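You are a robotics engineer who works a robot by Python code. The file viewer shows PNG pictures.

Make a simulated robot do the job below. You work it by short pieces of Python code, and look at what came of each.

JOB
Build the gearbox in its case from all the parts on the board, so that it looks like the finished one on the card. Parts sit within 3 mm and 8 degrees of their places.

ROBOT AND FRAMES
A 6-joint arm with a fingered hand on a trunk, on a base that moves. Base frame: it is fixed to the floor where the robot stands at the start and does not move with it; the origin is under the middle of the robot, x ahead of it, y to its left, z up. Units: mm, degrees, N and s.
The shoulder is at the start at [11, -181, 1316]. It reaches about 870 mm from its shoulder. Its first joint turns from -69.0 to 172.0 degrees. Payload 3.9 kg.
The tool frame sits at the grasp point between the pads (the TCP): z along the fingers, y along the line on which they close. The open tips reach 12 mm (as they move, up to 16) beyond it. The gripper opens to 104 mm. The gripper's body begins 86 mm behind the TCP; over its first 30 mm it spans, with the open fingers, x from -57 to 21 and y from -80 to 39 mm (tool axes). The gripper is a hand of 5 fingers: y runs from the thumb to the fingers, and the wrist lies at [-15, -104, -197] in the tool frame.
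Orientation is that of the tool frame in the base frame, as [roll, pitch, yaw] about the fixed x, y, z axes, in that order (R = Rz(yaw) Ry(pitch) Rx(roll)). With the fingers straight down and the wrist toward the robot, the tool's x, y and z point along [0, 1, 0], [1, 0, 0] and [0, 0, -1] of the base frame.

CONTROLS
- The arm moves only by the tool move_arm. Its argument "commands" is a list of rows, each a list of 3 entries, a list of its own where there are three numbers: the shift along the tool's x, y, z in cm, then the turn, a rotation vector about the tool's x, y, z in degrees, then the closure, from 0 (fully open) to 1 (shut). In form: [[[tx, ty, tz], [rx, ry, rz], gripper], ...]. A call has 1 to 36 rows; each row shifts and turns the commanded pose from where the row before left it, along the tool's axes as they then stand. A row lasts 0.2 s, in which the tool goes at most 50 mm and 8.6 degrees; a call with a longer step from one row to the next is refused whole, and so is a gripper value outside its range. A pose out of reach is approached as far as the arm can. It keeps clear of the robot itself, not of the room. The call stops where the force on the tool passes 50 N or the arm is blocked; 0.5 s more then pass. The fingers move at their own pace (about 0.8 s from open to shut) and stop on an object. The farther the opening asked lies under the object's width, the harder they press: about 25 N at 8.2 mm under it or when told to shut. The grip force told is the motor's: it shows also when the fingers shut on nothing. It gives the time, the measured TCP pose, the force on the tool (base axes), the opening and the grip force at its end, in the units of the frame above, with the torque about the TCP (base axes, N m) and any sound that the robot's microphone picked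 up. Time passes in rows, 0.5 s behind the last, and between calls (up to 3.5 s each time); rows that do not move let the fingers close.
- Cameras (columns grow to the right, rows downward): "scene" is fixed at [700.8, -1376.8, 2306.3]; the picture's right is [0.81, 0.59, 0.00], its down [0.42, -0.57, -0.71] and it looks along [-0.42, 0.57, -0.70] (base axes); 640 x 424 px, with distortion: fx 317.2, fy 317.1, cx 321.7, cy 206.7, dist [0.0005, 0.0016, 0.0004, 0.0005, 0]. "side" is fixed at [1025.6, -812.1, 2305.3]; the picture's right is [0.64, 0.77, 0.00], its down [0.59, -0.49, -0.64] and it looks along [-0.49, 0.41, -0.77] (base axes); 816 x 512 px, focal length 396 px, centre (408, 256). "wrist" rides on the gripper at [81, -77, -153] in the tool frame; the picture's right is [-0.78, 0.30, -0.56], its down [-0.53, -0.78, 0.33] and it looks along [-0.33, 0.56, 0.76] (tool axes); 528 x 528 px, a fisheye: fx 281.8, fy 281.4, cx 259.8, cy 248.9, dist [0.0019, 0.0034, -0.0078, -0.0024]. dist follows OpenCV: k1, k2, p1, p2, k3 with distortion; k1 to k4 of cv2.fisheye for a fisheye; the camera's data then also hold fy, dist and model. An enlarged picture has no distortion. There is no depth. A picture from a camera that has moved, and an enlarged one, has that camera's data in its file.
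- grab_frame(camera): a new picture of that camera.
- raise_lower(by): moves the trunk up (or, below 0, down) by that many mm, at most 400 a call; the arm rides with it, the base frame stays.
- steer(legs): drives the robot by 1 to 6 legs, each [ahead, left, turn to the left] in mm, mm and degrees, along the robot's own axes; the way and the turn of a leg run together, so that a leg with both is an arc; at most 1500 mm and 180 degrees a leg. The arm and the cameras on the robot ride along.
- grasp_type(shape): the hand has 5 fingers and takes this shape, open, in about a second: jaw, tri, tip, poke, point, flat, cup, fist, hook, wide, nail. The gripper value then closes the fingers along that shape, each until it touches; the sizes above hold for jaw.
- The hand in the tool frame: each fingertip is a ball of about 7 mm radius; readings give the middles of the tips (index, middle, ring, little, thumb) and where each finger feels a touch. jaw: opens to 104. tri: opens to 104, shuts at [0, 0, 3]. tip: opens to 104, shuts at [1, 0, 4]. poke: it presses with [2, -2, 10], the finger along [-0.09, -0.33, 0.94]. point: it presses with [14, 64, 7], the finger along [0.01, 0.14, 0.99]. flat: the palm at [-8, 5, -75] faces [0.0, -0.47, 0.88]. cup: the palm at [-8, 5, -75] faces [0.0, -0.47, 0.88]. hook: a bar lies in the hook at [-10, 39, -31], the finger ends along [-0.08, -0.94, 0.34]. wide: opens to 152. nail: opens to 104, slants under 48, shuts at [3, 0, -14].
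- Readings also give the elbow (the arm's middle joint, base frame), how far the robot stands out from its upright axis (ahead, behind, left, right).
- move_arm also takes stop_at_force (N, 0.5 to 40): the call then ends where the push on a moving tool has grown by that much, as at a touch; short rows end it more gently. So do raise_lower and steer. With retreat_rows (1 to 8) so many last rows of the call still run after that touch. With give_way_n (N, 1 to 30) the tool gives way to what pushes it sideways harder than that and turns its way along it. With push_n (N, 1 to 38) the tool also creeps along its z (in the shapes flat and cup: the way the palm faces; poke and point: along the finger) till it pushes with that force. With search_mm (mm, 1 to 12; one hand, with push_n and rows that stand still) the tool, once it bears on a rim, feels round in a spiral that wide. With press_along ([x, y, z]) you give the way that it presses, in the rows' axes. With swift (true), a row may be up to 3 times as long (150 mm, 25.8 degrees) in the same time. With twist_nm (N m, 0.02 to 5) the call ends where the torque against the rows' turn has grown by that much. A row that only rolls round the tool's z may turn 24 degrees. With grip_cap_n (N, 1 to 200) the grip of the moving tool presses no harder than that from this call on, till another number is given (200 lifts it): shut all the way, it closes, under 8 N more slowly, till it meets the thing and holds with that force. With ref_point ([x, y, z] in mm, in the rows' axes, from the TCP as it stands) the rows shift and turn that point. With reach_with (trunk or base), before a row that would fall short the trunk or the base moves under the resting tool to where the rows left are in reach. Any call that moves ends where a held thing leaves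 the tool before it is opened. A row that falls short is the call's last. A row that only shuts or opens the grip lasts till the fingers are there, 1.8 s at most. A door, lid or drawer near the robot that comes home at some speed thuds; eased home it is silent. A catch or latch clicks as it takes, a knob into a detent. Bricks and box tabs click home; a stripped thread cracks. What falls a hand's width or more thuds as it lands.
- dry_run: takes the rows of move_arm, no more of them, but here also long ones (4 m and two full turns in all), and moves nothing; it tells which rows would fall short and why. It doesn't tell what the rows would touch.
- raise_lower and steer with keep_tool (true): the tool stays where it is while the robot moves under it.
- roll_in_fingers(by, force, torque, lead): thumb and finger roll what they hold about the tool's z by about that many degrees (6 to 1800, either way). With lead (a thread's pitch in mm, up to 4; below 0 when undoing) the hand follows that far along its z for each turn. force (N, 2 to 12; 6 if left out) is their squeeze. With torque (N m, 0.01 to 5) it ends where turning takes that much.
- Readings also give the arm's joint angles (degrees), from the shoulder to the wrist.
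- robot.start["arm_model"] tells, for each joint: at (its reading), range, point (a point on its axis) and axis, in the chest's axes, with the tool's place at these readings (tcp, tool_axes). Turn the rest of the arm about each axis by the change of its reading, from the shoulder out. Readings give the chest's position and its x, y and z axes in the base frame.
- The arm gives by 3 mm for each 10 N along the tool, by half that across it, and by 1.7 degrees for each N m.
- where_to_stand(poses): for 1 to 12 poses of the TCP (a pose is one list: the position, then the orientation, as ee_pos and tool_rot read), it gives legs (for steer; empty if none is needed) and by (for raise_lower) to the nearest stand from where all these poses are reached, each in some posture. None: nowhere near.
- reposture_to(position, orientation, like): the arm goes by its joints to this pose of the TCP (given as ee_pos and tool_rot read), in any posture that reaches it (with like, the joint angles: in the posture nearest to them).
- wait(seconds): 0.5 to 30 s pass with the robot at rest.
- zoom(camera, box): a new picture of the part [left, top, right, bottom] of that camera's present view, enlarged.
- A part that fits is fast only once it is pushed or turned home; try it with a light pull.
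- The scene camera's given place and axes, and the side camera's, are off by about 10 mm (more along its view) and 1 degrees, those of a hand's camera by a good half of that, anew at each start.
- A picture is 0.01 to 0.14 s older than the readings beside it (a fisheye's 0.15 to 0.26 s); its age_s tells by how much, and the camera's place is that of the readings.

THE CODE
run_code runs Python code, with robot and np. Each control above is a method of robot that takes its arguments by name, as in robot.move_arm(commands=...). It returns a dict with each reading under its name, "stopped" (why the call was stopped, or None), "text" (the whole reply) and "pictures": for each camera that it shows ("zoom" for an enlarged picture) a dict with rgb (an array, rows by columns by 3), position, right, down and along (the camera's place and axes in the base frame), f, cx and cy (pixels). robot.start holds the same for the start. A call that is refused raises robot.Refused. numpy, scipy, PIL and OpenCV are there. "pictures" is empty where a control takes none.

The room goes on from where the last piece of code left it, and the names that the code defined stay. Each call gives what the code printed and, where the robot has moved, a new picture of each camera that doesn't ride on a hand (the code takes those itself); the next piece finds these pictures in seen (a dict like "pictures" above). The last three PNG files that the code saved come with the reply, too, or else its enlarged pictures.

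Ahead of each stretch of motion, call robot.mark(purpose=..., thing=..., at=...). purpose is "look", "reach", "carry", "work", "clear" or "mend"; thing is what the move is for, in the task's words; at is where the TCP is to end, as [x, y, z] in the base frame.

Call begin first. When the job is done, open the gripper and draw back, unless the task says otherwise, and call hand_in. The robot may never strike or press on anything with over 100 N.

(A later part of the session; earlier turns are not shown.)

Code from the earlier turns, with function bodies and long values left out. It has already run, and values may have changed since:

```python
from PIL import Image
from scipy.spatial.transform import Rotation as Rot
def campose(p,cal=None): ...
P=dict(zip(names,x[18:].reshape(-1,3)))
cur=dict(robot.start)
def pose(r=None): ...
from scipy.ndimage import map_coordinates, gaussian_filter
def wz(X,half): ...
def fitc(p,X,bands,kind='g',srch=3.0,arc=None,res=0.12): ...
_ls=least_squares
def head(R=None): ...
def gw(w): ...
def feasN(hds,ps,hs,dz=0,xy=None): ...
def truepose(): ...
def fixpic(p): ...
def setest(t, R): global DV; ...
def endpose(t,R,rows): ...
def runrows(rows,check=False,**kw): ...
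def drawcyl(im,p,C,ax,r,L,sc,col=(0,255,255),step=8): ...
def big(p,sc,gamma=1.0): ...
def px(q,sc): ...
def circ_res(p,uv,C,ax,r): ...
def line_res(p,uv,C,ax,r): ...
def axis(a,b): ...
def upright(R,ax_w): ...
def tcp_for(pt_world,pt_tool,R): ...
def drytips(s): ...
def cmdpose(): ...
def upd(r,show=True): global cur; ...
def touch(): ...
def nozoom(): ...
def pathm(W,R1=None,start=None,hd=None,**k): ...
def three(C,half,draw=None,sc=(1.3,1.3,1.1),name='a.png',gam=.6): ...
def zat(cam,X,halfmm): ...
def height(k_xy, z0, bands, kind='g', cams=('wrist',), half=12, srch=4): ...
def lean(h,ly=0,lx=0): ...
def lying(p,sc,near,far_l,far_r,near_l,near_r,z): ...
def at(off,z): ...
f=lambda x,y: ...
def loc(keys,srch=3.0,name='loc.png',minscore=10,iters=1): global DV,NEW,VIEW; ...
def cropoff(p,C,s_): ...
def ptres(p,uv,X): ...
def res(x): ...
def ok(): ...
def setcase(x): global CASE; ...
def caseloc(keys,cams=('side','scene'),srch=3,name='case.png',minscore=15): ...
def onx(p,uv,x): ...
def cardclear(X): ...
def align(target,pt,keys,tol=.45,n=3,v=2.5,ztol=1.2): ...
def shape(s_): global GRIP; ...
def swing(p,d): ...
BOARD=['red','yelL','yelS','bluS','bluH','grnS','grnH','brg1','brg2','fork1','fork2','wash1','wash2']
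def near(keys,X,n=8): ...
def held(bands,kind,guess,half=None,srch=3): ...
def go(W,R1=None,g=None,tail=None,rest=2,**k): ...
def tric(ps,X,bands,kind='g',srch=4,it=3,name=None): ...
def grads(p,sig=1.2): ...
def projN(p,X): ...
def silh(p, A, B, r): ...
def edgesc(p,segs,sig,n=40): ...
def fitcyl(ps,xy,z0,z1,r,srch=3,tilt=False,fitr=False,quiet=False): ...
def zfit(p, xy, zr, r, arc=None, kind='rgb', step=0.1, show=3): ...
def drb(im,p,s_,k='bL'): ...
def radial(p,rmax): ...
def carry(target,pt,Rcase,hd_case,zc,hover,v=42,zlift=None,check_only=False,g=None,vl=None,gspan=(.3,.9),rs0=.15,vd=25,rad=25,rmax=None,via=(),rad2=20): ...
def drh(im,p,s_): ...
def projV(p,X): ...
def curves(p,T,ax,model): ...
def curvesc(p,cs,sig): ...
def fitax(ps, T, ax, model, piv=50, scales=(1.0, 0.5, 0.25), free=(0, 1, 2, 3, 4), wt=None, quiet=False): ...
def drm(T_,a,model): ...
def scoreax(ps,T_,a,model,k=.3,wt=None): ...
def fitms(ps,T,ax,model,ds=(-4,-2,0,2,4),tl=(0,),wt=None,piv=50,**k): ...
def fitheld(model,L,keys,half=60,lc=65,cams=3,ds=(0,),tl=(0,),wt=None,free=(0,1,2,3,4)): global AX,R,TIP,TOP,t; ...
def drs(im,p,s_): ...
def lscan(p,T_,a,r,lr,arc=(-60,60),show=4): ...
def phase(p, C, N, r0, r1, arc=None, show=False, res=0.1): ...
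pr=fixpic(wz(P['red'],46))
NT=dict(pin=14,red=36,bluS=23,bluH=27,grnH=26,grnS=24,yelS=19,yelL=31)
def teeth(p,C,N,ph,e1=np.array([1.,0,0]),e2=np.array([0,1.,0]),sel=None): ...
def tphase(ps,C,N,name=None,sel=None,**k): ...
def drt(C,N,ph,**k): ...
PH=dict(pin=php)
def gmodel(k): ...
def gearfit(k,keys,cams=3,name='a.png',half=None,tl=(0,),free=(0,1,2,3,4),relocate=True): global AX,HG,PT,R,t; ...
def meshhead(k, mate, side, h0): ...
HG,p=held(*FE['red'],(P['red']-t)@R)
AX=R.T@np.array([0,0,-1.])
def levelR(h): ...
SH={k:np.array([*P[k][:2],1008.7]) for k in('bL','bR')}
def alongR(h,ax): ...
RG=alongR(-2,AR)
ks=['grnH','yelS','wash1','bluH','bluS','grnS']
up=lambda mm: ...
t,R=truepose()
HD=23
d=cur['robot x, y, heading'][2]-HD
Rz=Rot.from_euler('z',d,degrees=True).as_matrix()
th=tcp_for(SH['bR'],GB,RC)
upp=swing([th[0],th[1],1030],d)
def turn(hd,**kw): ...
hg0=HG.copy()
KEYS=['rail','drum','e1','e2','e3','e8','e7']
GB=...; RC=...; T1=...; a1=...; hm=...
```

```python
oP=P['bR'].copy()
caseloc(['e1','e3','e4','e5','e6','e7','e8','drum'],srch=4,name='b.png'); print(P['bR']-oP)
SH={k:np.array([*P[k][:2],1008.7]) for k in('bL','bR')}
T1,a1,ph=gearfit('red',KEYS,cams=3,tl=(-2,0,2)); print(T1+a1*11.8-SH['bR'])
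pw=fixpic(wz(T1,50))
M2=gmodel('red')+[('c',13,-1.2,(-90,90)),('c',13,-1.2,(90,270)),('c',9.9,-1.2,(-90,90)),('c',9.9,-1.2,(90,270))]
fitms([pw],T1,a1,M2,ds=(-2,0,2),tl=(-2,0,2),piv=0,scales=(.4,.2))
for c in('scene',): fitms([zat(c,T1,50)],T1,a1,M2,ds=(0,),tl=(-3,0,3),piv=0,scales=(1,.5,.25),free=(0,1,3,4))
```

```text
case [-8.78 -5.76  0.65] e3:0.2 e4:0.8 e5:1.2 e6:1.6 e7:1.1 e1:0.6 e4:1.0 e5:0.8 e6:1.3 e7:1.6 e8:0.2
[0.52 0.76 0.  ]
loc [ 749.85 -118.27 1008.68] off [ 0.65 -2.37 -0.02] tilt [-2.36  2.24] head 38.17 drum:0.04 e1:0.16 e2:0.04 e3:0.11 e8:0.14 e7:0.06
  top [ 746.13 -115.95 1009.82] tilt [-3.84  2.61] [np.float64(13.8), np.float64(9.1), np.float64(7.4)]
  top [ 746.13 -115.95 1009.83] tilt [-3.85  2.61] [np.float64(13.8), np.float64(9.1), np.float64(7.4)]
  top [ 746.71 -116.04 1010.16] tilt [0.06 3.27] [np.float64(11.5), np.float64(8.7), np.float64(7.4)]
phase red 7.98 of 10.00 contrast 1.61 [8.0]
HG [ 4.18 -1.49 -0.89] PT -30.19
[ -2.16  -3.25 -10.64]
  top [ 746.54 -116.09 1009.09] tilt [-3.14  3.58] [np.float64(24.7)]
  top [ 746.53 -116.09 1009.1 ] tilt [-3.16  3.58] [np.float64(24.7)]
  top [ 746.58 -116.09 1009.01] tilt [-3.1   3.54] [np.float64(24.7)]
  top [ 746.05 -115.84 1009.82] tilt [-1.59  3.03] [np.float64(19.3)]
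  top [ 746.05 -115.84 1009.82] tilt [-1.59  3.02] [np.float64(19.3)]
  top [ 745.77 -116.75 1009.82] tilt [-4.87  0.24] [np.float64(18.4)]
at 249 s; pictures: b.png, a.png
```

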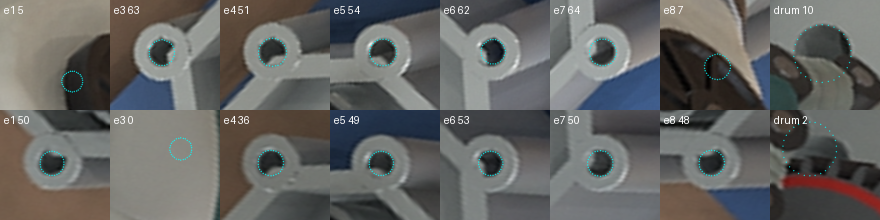

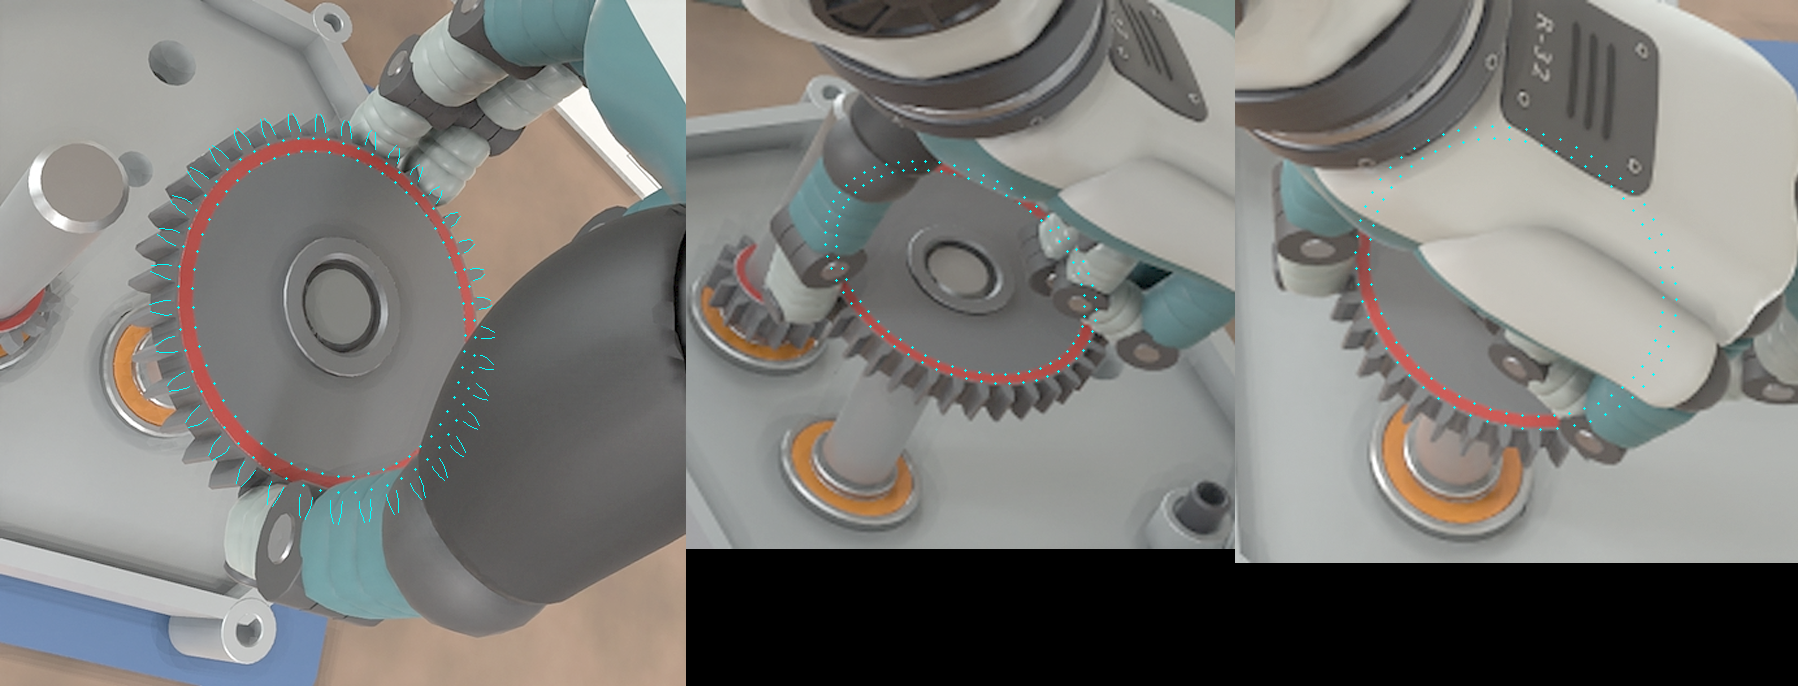

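```python
COL=dict(red=(1,-.5,-.5),blu=(-.7,-.3,1),grn=(-.5,1,-.5),yel=(.5,.5,-1))
def basis(a):
    e1=np.array([1.,0,0])-a*a[0]; e1/=np.linalg.norm(e1); return e1,np.cross(-a,e1)
def ringpts(p,T,a,k,w=3.):
    rm=NT[k]-4.5; e1,e2=basis(a); th=np.radians(np.arange(0,360,3.)); rs=rm+np.arange(-w-1.5,w+1.51,.1)
    D=np.cos(th)[:,None]*e1+np.sin(th)[:,None]*e2; U=projV(p,(T+rs[None,:,None]*D[:,None,:]).reshape(-1,3))
    key='_c'+k[:3]
    if key not in p:
        im=p['rgb'].astype(np.float32); p[key]=gaussian_filter((im@np.array(COL[k[:3]],np.float32))/(im.mean(2)+25),.7)
    I=map_coordinates(p[key],[U[:,1],U[:,0]],order=1).reshape(len(th),len(rs)); out=[]; top=np.percentile(I.max(1),80)
    for i in range(len(th)):
        v=I[i]; j=int(np.argmax(v)); lo=j; hi=j; b=max(v[0],v[-1],v[:8].mean(),v[-8:].mean()); h=(v[j]+min(v[:8].mean(),v[-8:].mean()))/2
        if v[j]<.7*top or v[j]-b<.45*top: continue
        while lo>0 and v[lo]>h: lo-=1
        while hi<len(v)-1 and v[hi]>h: hi+=1
        if lo==0 or hi==len(v)-1: continue
        r0=rs[lo]+.1*(h-v[lo])/(v[lo+1]-v[lo]); r1=rs[hi]-.1*(h-v[hi])/(v[hi-1]-v[hi]); out.append((i,r0,r1))
    if len(out)<6: return np.zeros((0,2))
    o=np.array(out); wd=o[:,2]-o[:,1]; g=np.abs(wd-np.median(wd))<.35; o=o[g]
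    return projV(p,T+((o[:,1]+o[:,2])/2)[:,None]*D[o[:,0].astype(int)])
def raysV(p,U):
    o,Rc=campose(p); d=np.c_[(U[:,0]-p['cx'])/p['f'],(U[:,1]-p['cy'])/p['f'],np.ones(len(U))]@Rc.T; return o,d
RM={}
def ringfit(ps,T,a,k,wt=None,fitr=False,prior=None,quiet=False):
    T=np.array(T,float); a=np.array(a,float); rm=RM.get(k,NT[k]-4.5)
    for it in range(3):
        Us=[ringpts(p,T,a,k,w=4 if it==0 else 2) for p in ps]; rr=[raysV(p,U) for p,U in zip(ps,Us)]
        def po(x):
            b=a+np.radians([x[3],x[4],0]); return T+x[:3],b/np.linalg.norm(b)
        def res(x):
            T_,b=po(x); r=[]
            for j,(p,(o,d)) in enumerate(zip(ps,rr)):
                if not len(d): continue
                Q=o+d*(((T_-o)@b)/(d@b))[:,None]; off=np.array([x[6+2*j],x[7+2*j],0])
                r.append((np.linalg.norm(Q-T_-off,axis=1)-rm-x[5])/(.08 if p['cam']=='wrist' else .2))
            r.append([x[5]/(10 if fitr else .002)]); r.append(np.concatenate([x[6+2*j:8+2*j]/(.002 if p['cam']=='wrist' else .25) for j,p in enumerate(ps)]))
            if prior: r.append(prior(T_,b))
            return np.concatenate(r)
        s=_ls(res,np.zeros(6+2*len(ps)),loss='soft_l1'); T,a=po(s.x)
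    if not quiet: print('ring',T,'tilt',np.degrees(a[:2]),'n',[len(U) for U in Us],'rms %.2f'%np.sqrt(np.mean(s.fun**2)),'r %.2f'%(rm+s.x[5]),'offs',s.x[6:].round(1))
    return T,a
# calibrate the ring radii on the gears that lie flat, with the fixed cameras
for k in('bluS','bluH','grnS','grnH','yelS','yelL'):
    pf=[zat(c,P[k],40) for c in('scene','side')]
    ringfit(pf,P[k],[0,0,-1.],k,fitr=True); print('  ',k,P[k],NT[k]-4.5)
pz=[pw,zat('scene',T1,50),zat('side',T1,50)]
for q in(pz[:1],pz[1:],pz): ringfit(q,T1,a1,'red')
ringfit(pz,T1,a1,'red',fitr=True); ringfit([pr],[670.8,193.2,902.15],[0,0,-1.],'red',fitr=True,prior=lambda T_,b:[(T_[2]-902.15)/.01])
```

```text
ring [748.81 410.64 902.06] tilt [ 0.01 -0.  ] n [116, 120] rms 0.18 r 18.43 offs [-0.  0.  0. -0.]
   bluS [748.8  410.35 902.15] 18.5
ring [808.14 261.68 902.15] tilt [0.01 0.02] n [102, 120] rms 0.29 r 22.43 offs [-0.  0.  0. -0.]
   bluH [808.16 261.61 902.16] 22.5
ring [897.13 287.15 902.05] tilt [0.01 0.01] n [117, 120] rms 0.18 r 19.43 offs [-0.  0.  0. -0.]
   grnS [897.14 286.94 902.15] 19.5
ring [599.38 272.52 902.33] tilt [ 0.07 -0.01] n [63, 120] rms 0.32 r 21.43 offs [ 0. -0. -0.  0.]
   grnH [599.41 272.46 902.16] 21.5
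ring [680.97 313.85 902.47] tilt [0.2  0.71] n [58, 52] rms 0.13 r 14.43 offs [ 0. -0. -0.  0.]
   yelS [681.07 313.83 902.18] 14.5
ring [603.64 533.55 902.15] tilt [ 0.02 -0.07] n [79, 120] rms 0.22 r 26.44 offs [ 0. -0. -0.  0.]
   yelL [603.62 533.32 902.16] 26.5
ring [ 746.36 -116.09 1009.43] tilt [-3.31  3.3 ] n [85] rms 0.54 r 31.50 offs [-0.  0.]
ring [ 746.01 -115.01 1008.73] tilt [-3.01  2.81] n [51, 35] rms 0.32 r 31.50 offs [ 0.1  0.  -0.1 -0. ]
ring [ 746.22 -116.1  1009.68] tilt [-3.45  3.17] n [85, 51, 36] rms 0.62 r 31.50 offs [ 0.  -0.  -0.3  0.3 -0.2  0.7]
ring [ 745.97 -116.04 1010.04] tilt [-3.22  3.27] n [85, 51, 36] rms 0.48 r 31.35 offs [-0.  -0.   0.1 -0.2  0.2  0.3]
ring [670.81 193.23 902.15] tilt [-0.01 -0.06] n [120] rms 0.53 r 31.46 offs [-0.  0.]
at 249 s; pictures: 1883_zoom.png, 1884_zoom.png, 1885_zoom.png
```

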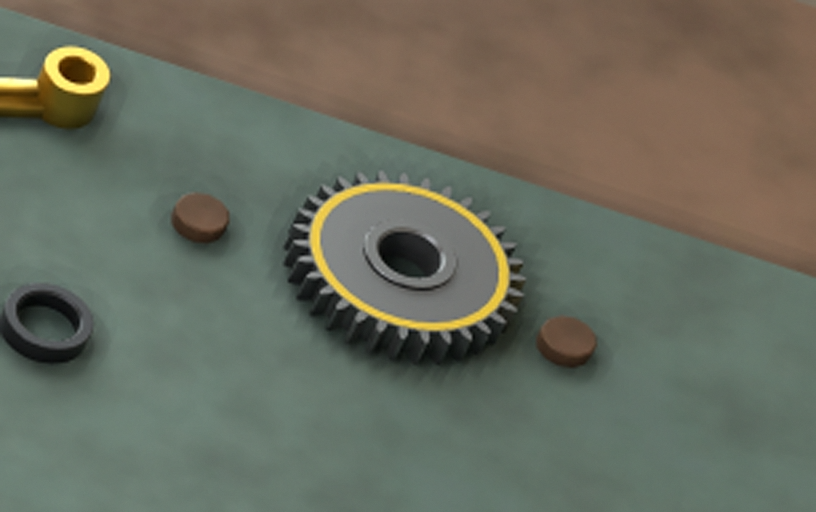

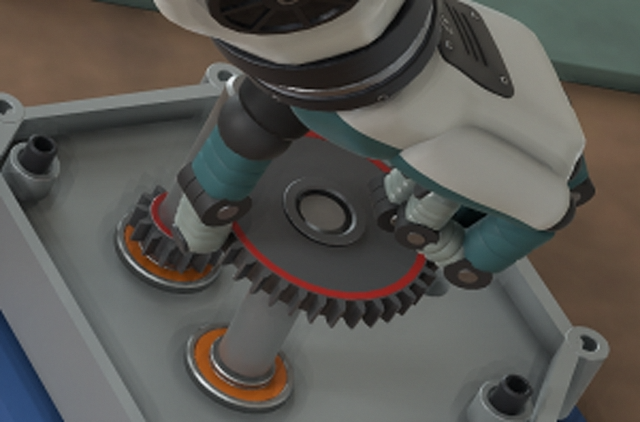

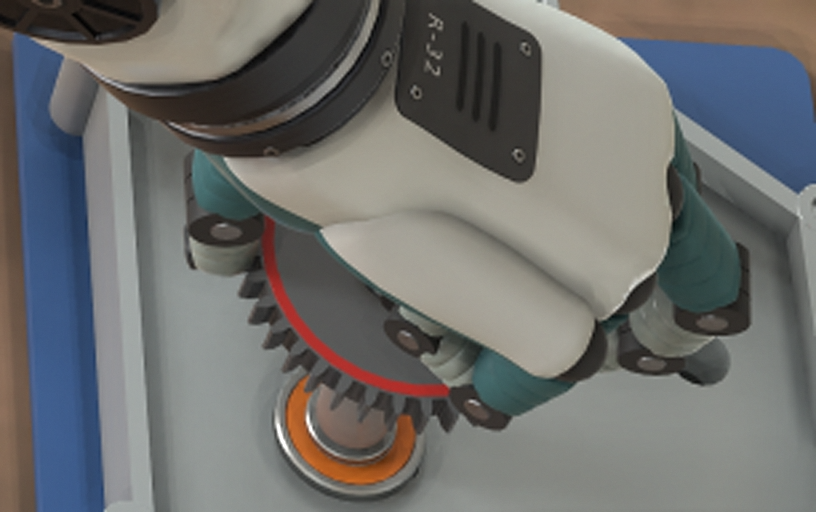

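```python
for k in NT: RM[k]=NT[k]-4.56
def gearfit(k,keys,cams=3,name='a.png',half=None,relocate=True,phase=True):
    global HG,AX,PT,t,R
    t,R=loc(keys,name=None) if relocate else truepose(); C=t+R@HG; half=half or NT[k]+14
    ps=[fixpic(wz(C,half)),zat('scene',C,half),zat('side',C,half)][:cams]; M=gmodel(k)
    T1,a1=ringfit(ps,C,R@AX,k); e1,e2=basis(a1)
    ph=tphase(ps[:1],T1-a1*.1,NT[k],k,e1=e1,e2=e2)
    HG=(T1-t)@R; AX=R.T@a1; PT=ph-head(R); print('HG',HG,'AX',np.degrees(AX[:2]),'PT %.2f'%(PT%(360/NT[k])))
    def d(im,p,s_):
        drm(T1,a1,M)(im,p,s_)
        if p['cam']=='wrist': drt(T1-a1*.1,NT[k],ph,e1=e1,e2=e2)(im,p,s_)
    if name: three(C,half+8,d,name=name)
    return T1,a1,ph
T1,a1,ph=gearfit('red',KEYS,name=None)
hm=meshhead('red','pin','R',head(R)); RC=levelR(hm); print(hm)
robot.mark(purpose='work',thing='red gear',at=np.round(tcp_for([*P['bR'][:2],943],HG,RC),1).tolist())
a_=tcp_for([*P['bR'][:2],1005],HG,RC)-[0,.6,0]; b_=tcp_for([*P['bR'][:2],952.5],HG,RC)-[0,.6,0]
go([a_,b_],RC,rspan=(0,.1),v=5,v0=2,v1=3,w=2,rad=1.5,kw=dict(stop_at_force=6),rest=2)
print(cur['text'])
T1,a1,ph=gearfit('red',KEYS); print(T1-P['bR'])
```

```text
loc [ 749.84 -118.26 1008.68] off [ 0.64 -2.36 -0.02] tilt [-2.36  2.23] head 38.17 drum:0.03 e1:0.16 e2:0.04 e3:0.11 e8:0.14 e7:0.07
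ring [ 746.12 -116.07 1009.83] tilt [-3.36  3.2 ] n [85, 50, 36] rms 0.54 r 31.44 offs [ 0.  -0.  -0.1  0.1 -0.   0.5]
phase red 8.11 of 10.00 contrast 1.67 [8.2]
HG [ 4.08 -1.59 -0.91] AX [ 1.38 -0.19] PT 9.94
38.566169132368486
t 252.2 pos [751.5, -113.7, 951.8] F [-0.4, 0.4, -3.0] T [-0.05, 0.01, -0.01] w 64.2 gf 25.1 stop  ['mean force: [0.5, -0.65, -3.35]', 'touch: [[9.6, 37.2, 4.4], [-8.2, 33.5, 3.1], -, -, [0.6, -37.9, 2.9]]']
  rows 15 free est [ 751.3  -114.97  951.69] q [9, 48, 0, 99, 54, -68, -10]
time_s: 252.2
ee_pos: [751.5, -113.7, 951.8]
tool_rot: [179.7, 1.0, 128.7]
wrist_force: [-0.4, 0.4, -3.0]
mean force: [0.5, -0.65, -3.35]
torque: [-0.05, 0.01, -0.01]
gripper_width: 64.2
grasp_force: 25.1
shape: tri
fingertips: [[9.4, 38.9, 4.2], [-11.7, 37.2, 2.8], [-25.0, -4.5, -66.7], [-37.0, -6.2, -69.8], [-0.3, -41.5, 2.9]]
touch: [[9.6, 37.2, 4.4], [-8.2, 33.5, 3.1], -, -, [0.6, -37.9, 2.9]]
joint angles: [8.9, 48.2, 0.0, 98.7, 54.3, -67.5, -9.6]
elbow: [372.5, -258.8, 1101.3]
joints allow a turn about the tool's z of: [140.0, -80.0]
trunk travel left (down, up): [-417.0, 40.0]
robot x, y, heading: [135.6, 104.2, 23.0]
stands out: [551.0, 315.0, 284.0, 522.0]
chest position: [111.9, 88.1, 1314.7]
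chest axes: [[0.9192, 0.3938, -0.0058], [-0.3937, 0.9192, 0.0042], [0.0069, -0.0016, 1.0]]
loc [ 750.9  -113.99  953.07] off [-0.6  -0.29  1.27] tilt [ 0.8 -0.7] head 38.65 e1:0.17 e2:0.03 e3:0.10 e8:0.10 e7:0.08
ring [ 746.51 -109.88  952.54] tilt [ 1.81 -1.98] n [60, 50, 33] rms 0.49 r 31.44 offs [-0.   0.   0.1 -0.3  0.2 -0.3]
phase red 0.89 of 10.00 contrast 1.41 [0.8]
HG [ 5.96 -0.86  0.42] AX [-1.63 -0.01] PT 2.25
[-0.99  2.28 33.82]
at 253 s; pictures: scene, side, a.png
```

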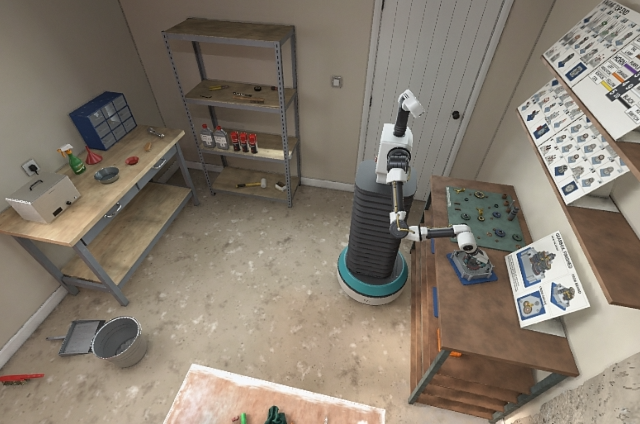

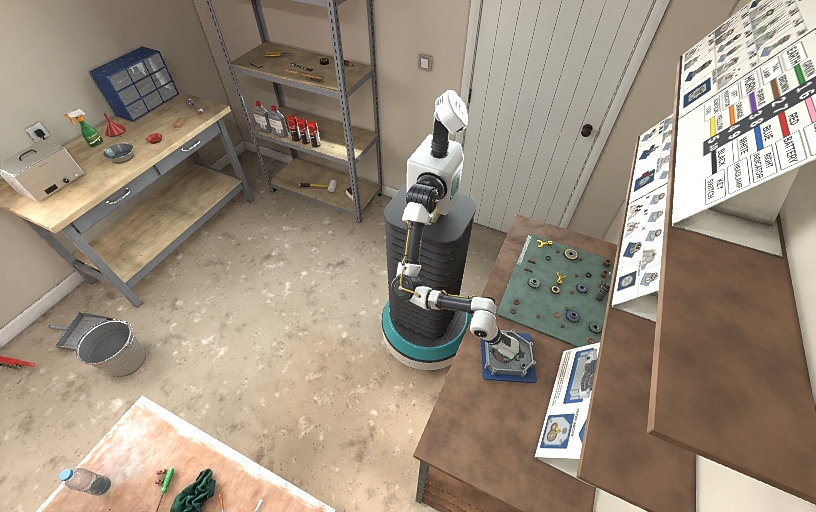

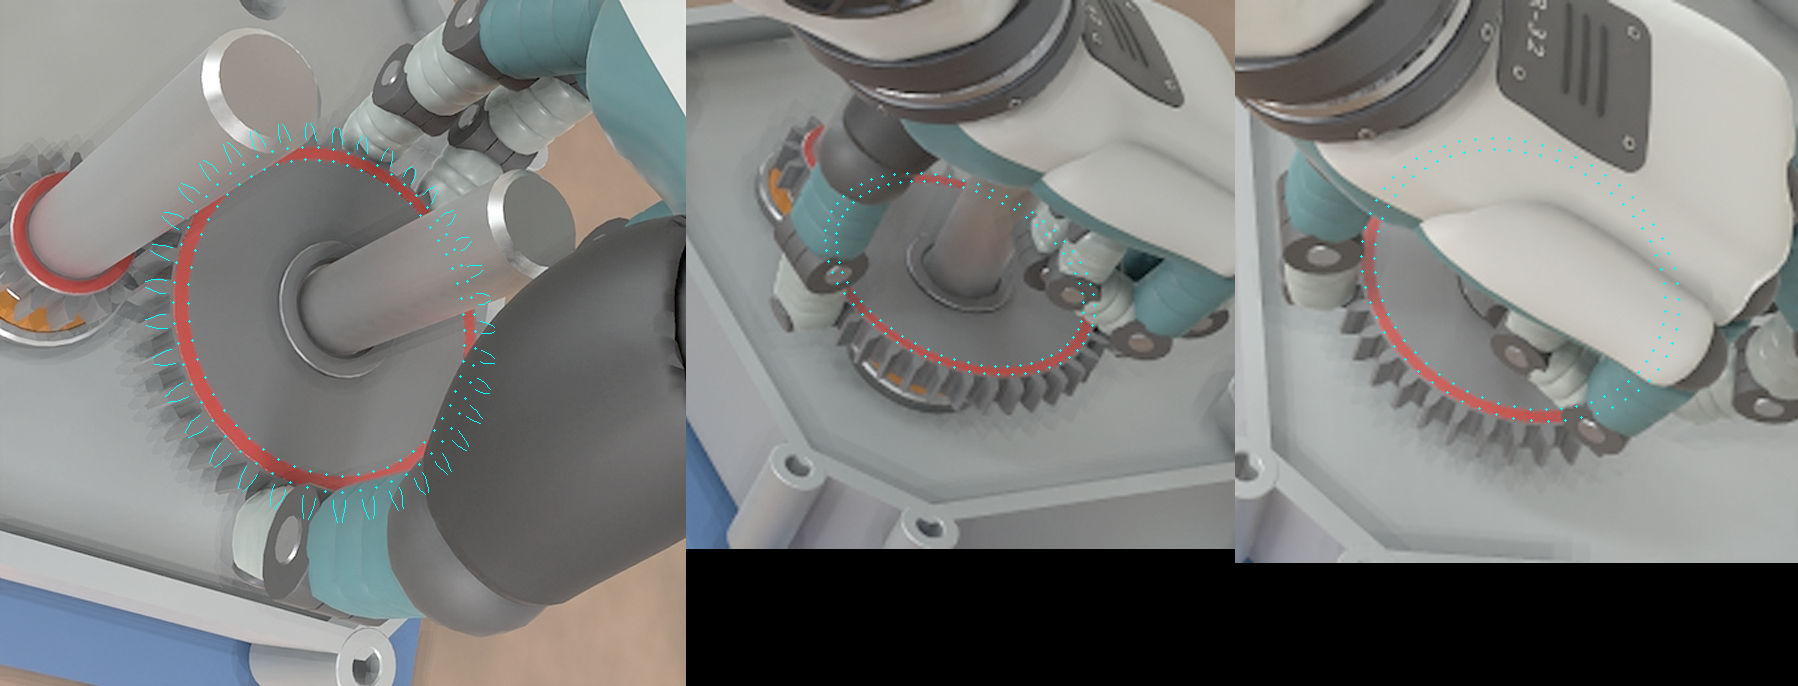

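```python
ppn=fixpic(wz(P['bL']+[0,0,17],24))
Yp,rb,s_,vis=fitc(ppn,np.array([*P['bL'][:2],937.7]),[(10,12)],'c',srch=2); print(Yp-P['bL'],rb,s_)
PH['pin']=tphase([ppn],Yp,14,'pin',sel=lambda a:100<a%360<290)
hm=meshhead('red','pin','R',head(R))-.3; RC=levelR(hm); print(hm,head(R))
a_=tcp_for([*P['bR'][:2],951.5],HG,RC)+[.3,-.4,0]; b_=tcp_for([*P['bR'][:2],942],HG,RC)+[.3,-.4,0]
go([a_,b_],RC,rspan=(0,.22),v=3,v0=1.5,v1=2.5,w=1.5,rad=.5,kw=dict(stop_at_force=4.5),rest=2)
print(cur['text'])
T1,a1,ph=gearfit('red',KEYS); print(T1-P['bR'])
```

```text
[ 0.31  0.15 18.99] 11.350000000000003 43.62081895518496
phase pin 11.56 of 25.71 contrast 1.22 [11.6]
37.17932745924129 38.64661065343267
t 254.6 pos [751.8, -115.4, 942.9] F [-0.2, -0.3, -0.7] T [0.01, -0.03, -0.04] w 56.9 gf 25.1 stop  ['mean force: [0.27, 0.06, -2.61]', 'touch: [[7.7, 37.3, 10.7], [-3.0, 37.6, 11.5], -, -, [-1.1, -35.0, 3.5]]']
  rows 8 free est [ 752.1  -116.79  942.25] q [9, 48, 0, 96, 56, -66, -9]
time_s: 254.6
ee_pos: [751.8, -115.4, 942.9]
tool_rot: [179.9, -1.5, 127.0]
wrist_force: [-0.2, -0.3, -0.7]
mean force: [0.27, 0.06, -2.61]
torque: [0.01, -0.03, -0.04]
gripper_width: 56.9
grasp_force: 25.1
shape: tri
fingertips: [[6.4, 34.9, 3.8], [-6.7, 37.3, 4.4], [-25.0, -4.5, -66.7], [-37.0, -6.2, -69.8], [-1.3, -37.5, 3.5]]
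touch: [[7.7, 37.3, 10.7], [-3.0, 37.6, 11.5], -, -, [-1.1, -35.0, 3.5]]
joint angles: [9.1, 48.0, 0.0, 96.3, 55.9, -66.4, -9.2]
elbow: [369.7, -261.1, 1101.0]
joints allow a turn about the tool's z of: [140.0, -80.0]
trunk travel left (down, up): [-417.0, 40.0]
robot x, y, heading: [135.6, 104.2, 23.0]
stands out: [551.0, 315.0, 284.0, 529.0]
chest position: [111.8, 88.3, 1314.7]
chest axes: [[0.9192, 0.3938, -0.0057], [-0.3937, 0.9192, 0.004], [0.0068, -0.0014, 1.0]]
loc [ 752.23 -116.26  942.42] off [ 0.43 -0.86 -0.48] tilt [-0.8   1.29] head 36.95 e1:0.09 e2:0.04 e3:0.15 e8:0.16 e7:0.16
ring [ 751.55 -108.3   936.56] tilt [-4.9  -6.02] n [79, 53, 24] rms 1.03 r 31.44 offs [ 0.   0.  -1.8 -0.3 -2.1 -1. ]
phase red 1.03 of 10.00 contrast 1.48 [1.0]
HG [6.61 4.22 6.05] AX [-3.36 -7.67] PT 4.08
[ 4.04  3.85 17.85]
at 256 s; pictures: scene, side, a.png
```

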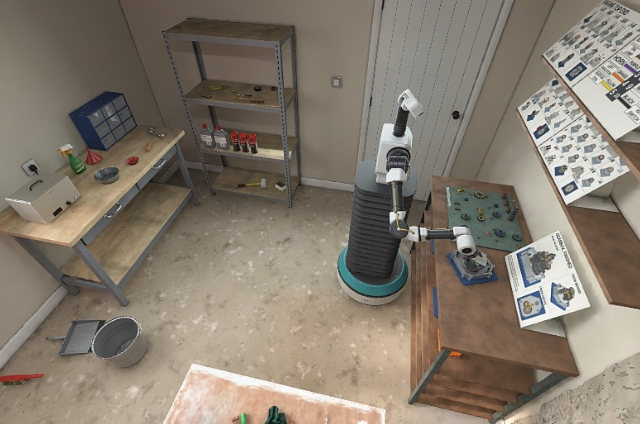

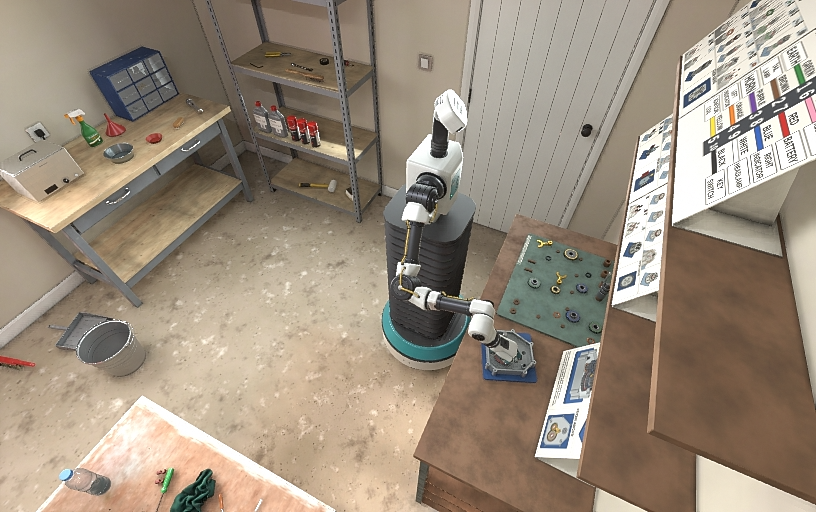

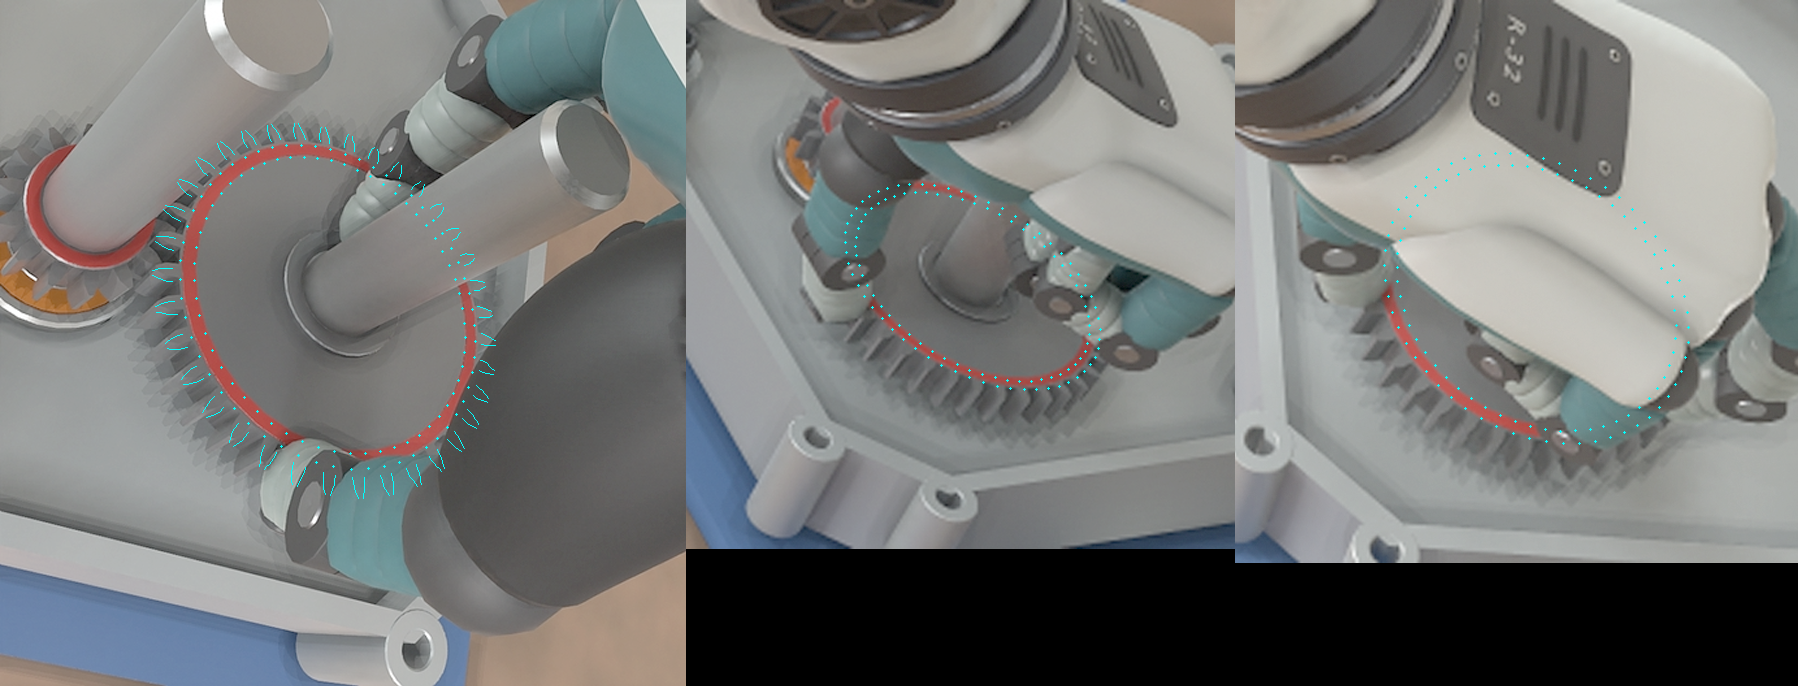

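```python
robot.mark(purpose='clear',thing='red gear',at=[750,-115,960])
print(cur['text'])
t,R=truepose()
go([t+[-1,1,14]],g=gw(80),gspan=(0,.5),v=5,v0=3,v1=3,check=False,rest=3); print(cur['text'])
oP=P['bR'].copy()
caseloc(['e1','e3','e4','e5','e6','e7','e8'],srch=5,name=None); print(P['bR']-oP)
t,R=loc(KEYS,name=None,srch=4,iters=2)
C=np.array([*P['bR'][:2],937.5]); pz=[fixpic(wz(C,50)),zat('scene',C,50),zat('side',C,50)]
T1,a1=ringfit(pz,C,[0,0,-1.],'red'); print(T1-P['bR'])
_=three(C+[-12,12,0],62,drm(T1,a1,gmodel('red')))
```

```text
time_s: 254.6
ee_pos: [751.8, -115.4, 942.9]
tool_rot: [179.9, -1.5, 127.0]
wrist_force: [-0.2, -0.3, -0.7]
mean force: [0.27, 0.06, -2.61]
torque: [0.01, -0.03, -0.04]
gripper_width: 56.9
grasp_force: 25.1
shape: tri
fingertips: [[6.4, 34.9, 3.8], [-6.7, 37.3, 4.4], [-25.0, -4.5, -66.7], [-37.0, -6.2, -69.8], [-1.3, -37.5, 3.5]]
touch: [[7.7, 37.3, 10.7], [-3.0, 37.6, 11.5], -, -, [-1.1, -35.0, 3.5]]
joint angles: [9.1, 48.0, 0.0, 96.3, 55.9, -66.4, -9.2]
elbow: [369.7, -261.1, 1101.0]
joints allow a turn about the tool's z of: [140.0, -80.0]
trunk travel left (down, up): [-417.0, 40.0]
robot x, y, heading: [135.6, 104.2, 23.0]
stands out: [551.0, 315.0, 284.0, 529.0]
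chest position: [111.8, 88.3, 1314.7]
chest axes: [[0.9192, 0.3938, -0.0057], [-0.3937, 0.9192, 0.004], [0.0068, -0.0014, 1.0]]
t 257.2 pos [750.6, -114.5, 954.6] F [0.2, -0.5, 0.3] T [0.0, -0.02, -0.03] w 82.0 gf 0.1 stop  ['mean force: [-0.12, -0.17, -0.29]']
  rows 6 free est [ 751.23 -115.26  956.42] q [9, 49, 0, 98, 57, -68, -8]
time_s: 257.2
ee_pos: [750.6, -114.5, 954.6]
tool_rot: [179.9, -1.7, 127.0]
wrist_force: [0.2, -0.5, 0.3]
mean force: [-0.12, -0.17, -0.29]
torque: [0.0, -0.02, -0.03]
gripper_width: 82.0
grasp_force: 0.1
shape: tri
fingertips: [[8.4, 47.5, 4.6], [-8.9, 48.0, 3.6], [-25.4, -7.1, -56.0], [-35.9, -7.8, -63.2], [0.6, -48.1, 3.3]]
joint angles: [9.3, 49.2, 0.0, 97.8, 56.7, -67.5, -7.8]
elbow: [373.3, -262.2, 1106.6]
joints allow a turn about the tool's z of: [130.0, -80.0]
trunk travel left (down, up): [-417.0, 40.0]
robot x, y, heading: [135.6, 104.2, 23.0]
stands out: [555.0, 315.0, 284.0, 529.0]
chest position: [111.4, 88.5, 1314.7]
chest axes: [[0.9192, 0.3938, -0.0055], [-0.3938, 0.9192, 0.0038], [0.0065, -0.0013, 1.0]]
case [-7.24 -4.55  1.08] e3:0.5 e4:1.0 e5:1.1 e6:1.7 e7:1.2 e1:0.5 e4:1.3 e5:0.7 e6:1.3 e7:1.6 e8:0.4
[1.68 1.35 0.  ]
loc [ 751.16 -115.03  956.1 ] off [ 0.56 -0.53  1.5 ] tilt [-0.9   1.37] head 36.99 drum:0.03 e1:0.14 e2:0.07 e3:0.12 e8:0.16 e7:0.18
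ring [ 749.23 -110.62  937.62] tilt [-0.11 -0.1 ] n [106, 72, 49] rms 0.44 r 31.44 offs [-0.   0.   0.2 -0.1  0.3  0. ]
[ 0.05  0.19 18.9 ]
at 257 s; pictures: scene, side, a.png
```

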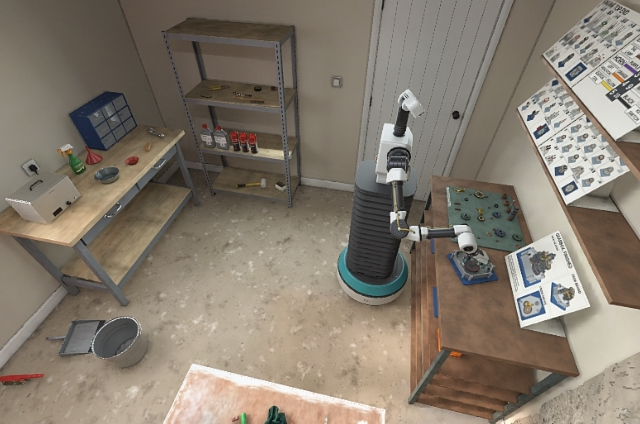

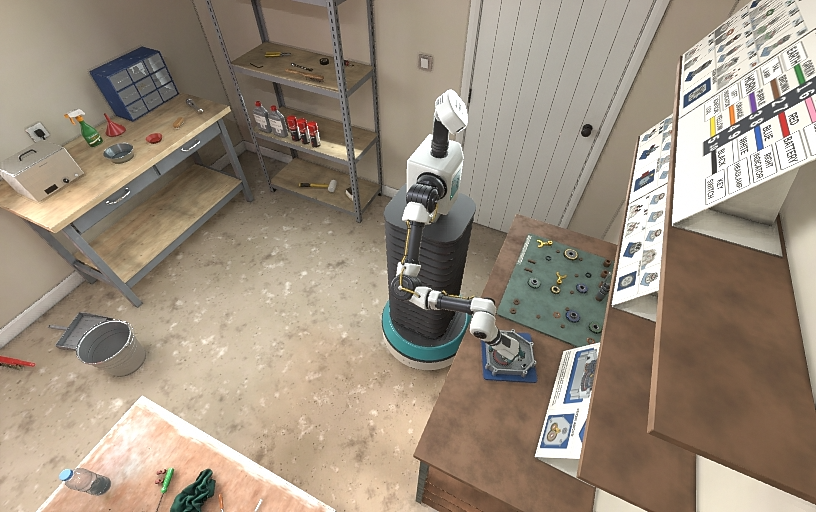

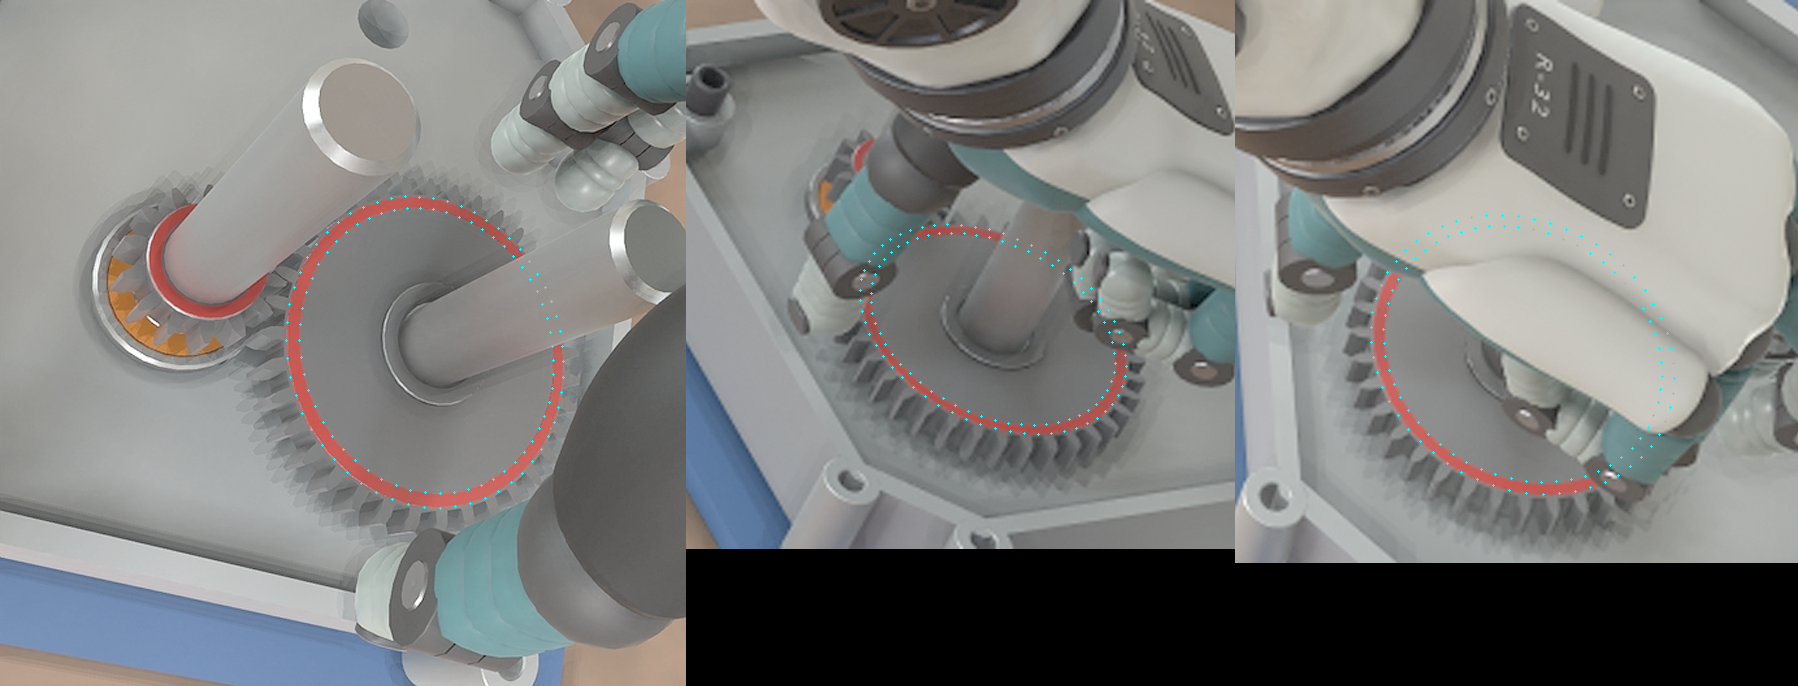

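```python
SH={k:np.array([*P[k][:2],1008.7]) for k in('bL','bR')}
P['redS']=T1.copy()
def grid(p,zs,hds,hs):
    I=[(hd,z,h) for hd in hds for z in zs for h in hs]
    m,q=feasN([i[0] for i in I],[[p[0],p[1],i[1]] for i in I],[i[2] for i in I]); m=m.reshape(len(hds),len(zs),len(hs)).min(1)
    print('     '+''.join('%5d'%h for h in hs))
    for hd,row in zip(hds,m): print('%4d '%hd+''.join('%5d'%x if x>-20 else '    .' for x in row))
print('bL'); grid(P['bL'],[950,1030],range(-15,36,5),range(-130,131,10))
print('bluS'); grid(P['bluS'],[902,1030],range(30,76,5),range(-130,131,10))
```

```text
bL
      -130 -120 -110 -100  -90  -80  -70  -60  -50  -40  -30  -20  -10    0   10   20   30   40   50   60   70   80   90  100  110  120  130
 -15     .    .    .    .    .    .    .    .    .    .    .    .    .    .   -5    0    5    7    9   11   12   11    .    .    .    .    .
 -10     .    .    .    .    .    .    .    .    .    .    .    .  -13  -11   -7   -3    0    5   11   12    9    7    6    .    .    .    .
  -5     .    .    1    1    1    0    .    .    .  -12  -15  -16  -15  -14  -10   -6   -2    3    9   11    8    5    2    0    .    .    .
   0     .    .    .    1    5    5    1   -5  -10  -14  -17  -18  -17  -14  -10   -6   -1    4   10   10    7    4    0    .    .    .    .
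   5     .    .    .    .    2    3   -1   -7  -12  -16  -18  -18  -15  -11   -7   -1    4   10   14   11    8    4    0    .    .    .    .
  10     .    .    .    .    .    0   -4   -8  -12  -14  -14  -12   -9   -3    2    9   15   18   17   14   11    6    1    .    .    .    .
  15     .    .    .    .    .    0   -4   -7   -9   -9   -7   -3    2    9   17   21   23   24   23   20   16   11    5    .    .    .    .
  20     .    .    .    .    .    .    .   -1   -1    0    5   11   15   19   23   28   28   25   24   24   25   18   11    4    .    .    .
  25     .    .    .    .    .    .    .    .    1    4    7   11   17   23   20   12    5    2    2    5    9   13   17   12    3    .    .
  30     .    .    .    .    .    .    .    .    .    1    7   15   12    .    .    .    .    .    .    .    .  -10    0    7   13    3    .
  35     .    .    .    .    .    .    .    .    .    3    .    .    .    .    .    .    .    .    .    .    .    .    .    .   -4    3    4
bluS
      -130 -120 -110 -100  -90  -80  -70  -60  -50  -40  -30  -20  -10    0   10   20   30   40   50   60   70   80   90  100  110  120  130
  30     .    .    .    .    .    .    .    .    .    .    .    .    .    .    0    1    2    4    6    8    7    .    .    .    .    .    .
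  35     .    .    .    .    .    .    .    .    .    .    .    .   -2    3    4    5    7    9   11   13   15   14    .    .    .    .    .
  40     .    .    .    .    .    .    .    .    .    .    .   -1    7    8    9   10   10   11   13   18   21   22   17    .    .    .    .
  45     .    .    .    .    .    .    .    .    .    .   -3   12   12   13    9    7    6    7   10   15   21   27   24   16    .    .    .
  50     .    .    .    .    .    .    .    .    .  -11   14   17   14    9    6    5    5    7   10   15   21   25   23   20   13    .    .
  55     .    .    .    .    .    .    .    .    .   11   14   17   11    7    6    6    7   10   14   19   25   25   23   20   17    .    .
  60     .    .    .    .    .    .    .    .    4    7   10   13   11    9    9   11   14   18   23   28   28   27   25   22   18   13    .
  65     .    .    .    .    .    .    .    .    0    3    6    9   12   15   16   20   23   25   28   30   32   31   30   26   21   16   10
  70     .    .    .    .    .    .    .    .    .    0    2    6    9   12   15   19   23   28   26   22   19   18   17   19   21   21   13
  75     .    .    .    .    .    .    .    .    .    .    .    2    5    9   14   20   21   13    6   -1   -7   -6   -2    2    6   11   15
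at 257 s; pictures: none, as the robot has not moved
```

```python
pf=[zat(c,np.array([827,422,950.]),70) for c in('scene','side')]
(A,B),r=fitcyl(pf,[825.3,425],922,950,18,srch=3,fitr=True); P['drumT']=np.array([A[0],A[1],995.])
def reach(k,h,hd,w,pt=(0,-1,0),z=901.3,hover=20,lx=0,zc=1034,rmax=None,zlift=1034,check_only=False,rad=8):
    global RG
    RG=lean(h,0,lx)
    if not check_only: robot.mark(purpose='reach',thing=NAME[k],at=np.round([*P[k][:2],z],1).tolist())
    carry([*P[k][:2],z],pt,RG,hd,zc,hover,zlift=zlift,rad=rad,vd=35,rs0=.4,g=gw(w),gspan=(.45,.95),rmax=rmax,check_only=check_only)
NAME=dict(bluS='small blue gear',bluH='long-hubbed blue gear',grnS='small green gear',grnH='long-hubbed green gear',yelS='small yellow gear',yelL='large yellow gear',sp1='black spacer',sp2='black spacer',wash1='copper washer',wash2='copper washer',fork1='fork',fork2='fork',railT='rail',drumT='drum')
reach('bluS',124,69,60,check_only=True)
im=big(pf[0],1.6,.7); drawcyl(im,pf[0],A,[0,0,1],r,60,1.6); Image.fromarray(im).save('b.png')
```

```text
cyl [824.97 426.95   0.     0.    17.32] score 9.01
  up [ 782.   -123.25 1034.  ] head 78 margins [20, 17, 17, 17, 20, 23, 17] [18, 21, 23, 25, 26]
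at 257 s; pictures: scene, side, b.png
```

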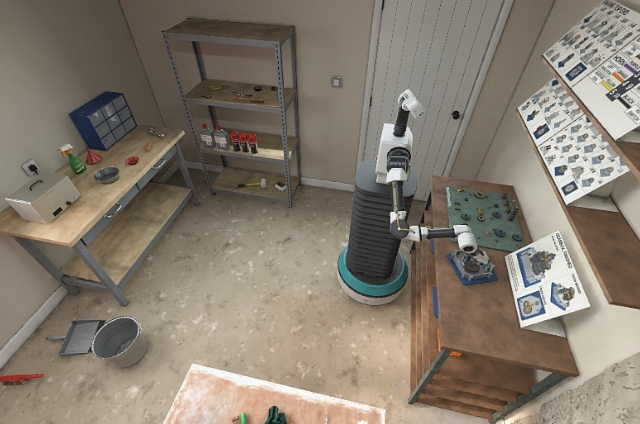

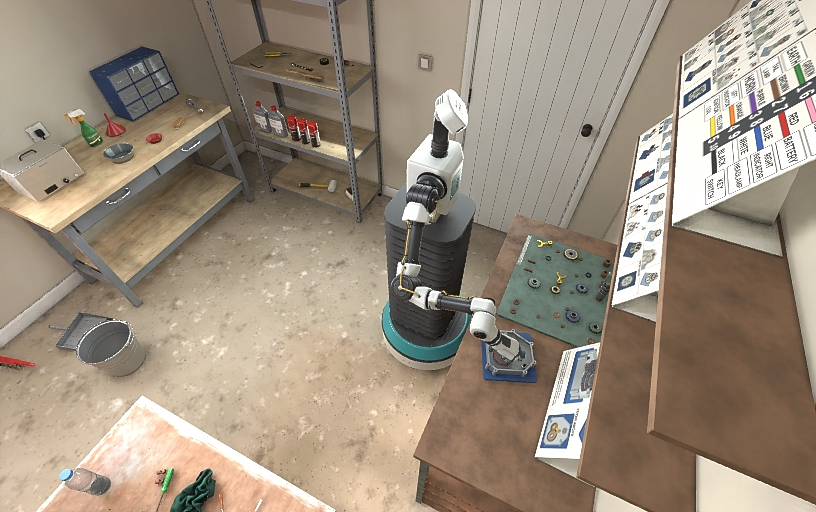

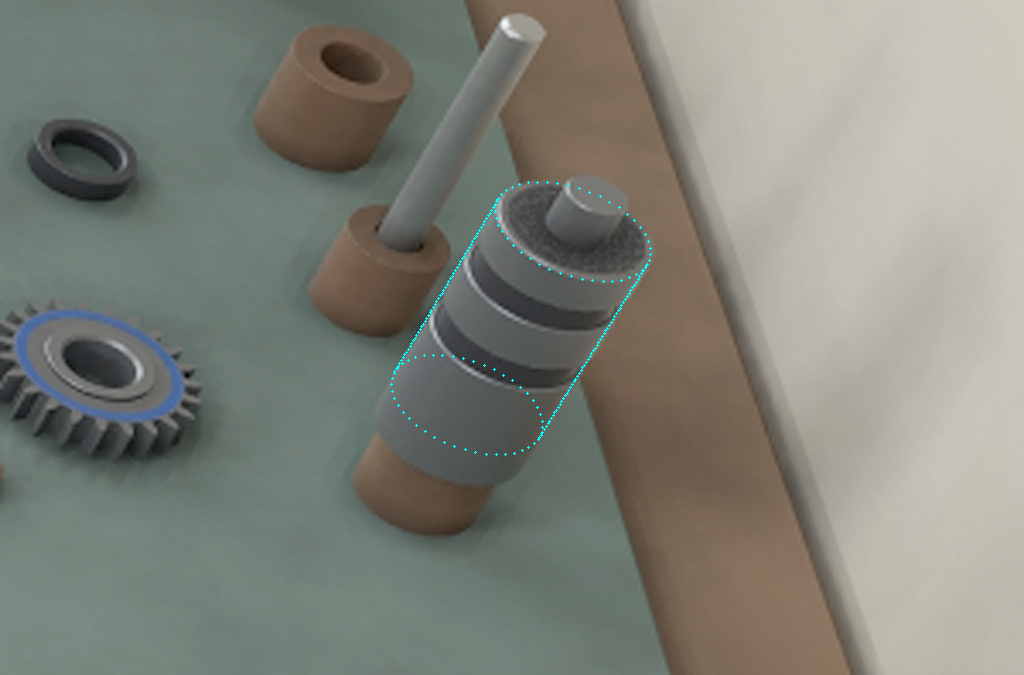

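```python
reach('bluS',124,69,60)
ks=near(BOARD,P['bluS'],8)
t,R=loc(ks,srch=4,iters=2); print(cur['fingertips'])
_=three(P['bluS']+[15,0,30],80,None)
```

```text
up [ 782.   -123.25 1034.  ] head 78 margins [20, 17, 17, 17, 20, 23, 17] [18, 21, 23, 25, 26]
t 259.6 pos [782.8, -122.5, 1033.8] F [-0.9, 0.6, 0.2] T [0.01, -0.03, -0.03] w 59.2 gf 0.0 stop  []
  rows 8 free est [ 782.   -123.25 1034.  ] q [40, 45, 0, 72, 71, -99, -58]
t 262.3 pos [749.2, 411.8, 1033.6] F [0.9, 0.3, -1.2] T [0.0, 0.04, -0.01] w 59.2 gf 0.1 stop  []
  base [136.3, 106.1, 69.1]
t 264.3 pos [749.8, 412.3, 922.2] F [1.0, 0.4, 0.2] T [-0.03, -0.02, 0.01] w 59.5 gf 0.1 stop  ['mean force: [-0.01, 0.07, -0.27]']
  rows 7 free est [748.24 411.18 921.3 ] q [36, 39, 0, 59, 66, -89, -71]
loc [749.11 411.39 920.11] off [-0.69 -0.91 -2.09] tilt [-0.03 -0.25] head 123.98 bluS:0.13 fork2:0.29 yelS:0.24 bluH:0.02 yelL:0.01
[[8.8, 37.2, 4.2], [-9.3, 36.7, 4.4], [-25.7, -7.4, -54.8], [-36.2, -8.1, -61.5], [0.1, -37.8, 2.7]]
at 264 s; pictures: scene, side, loc.png, a.png
```

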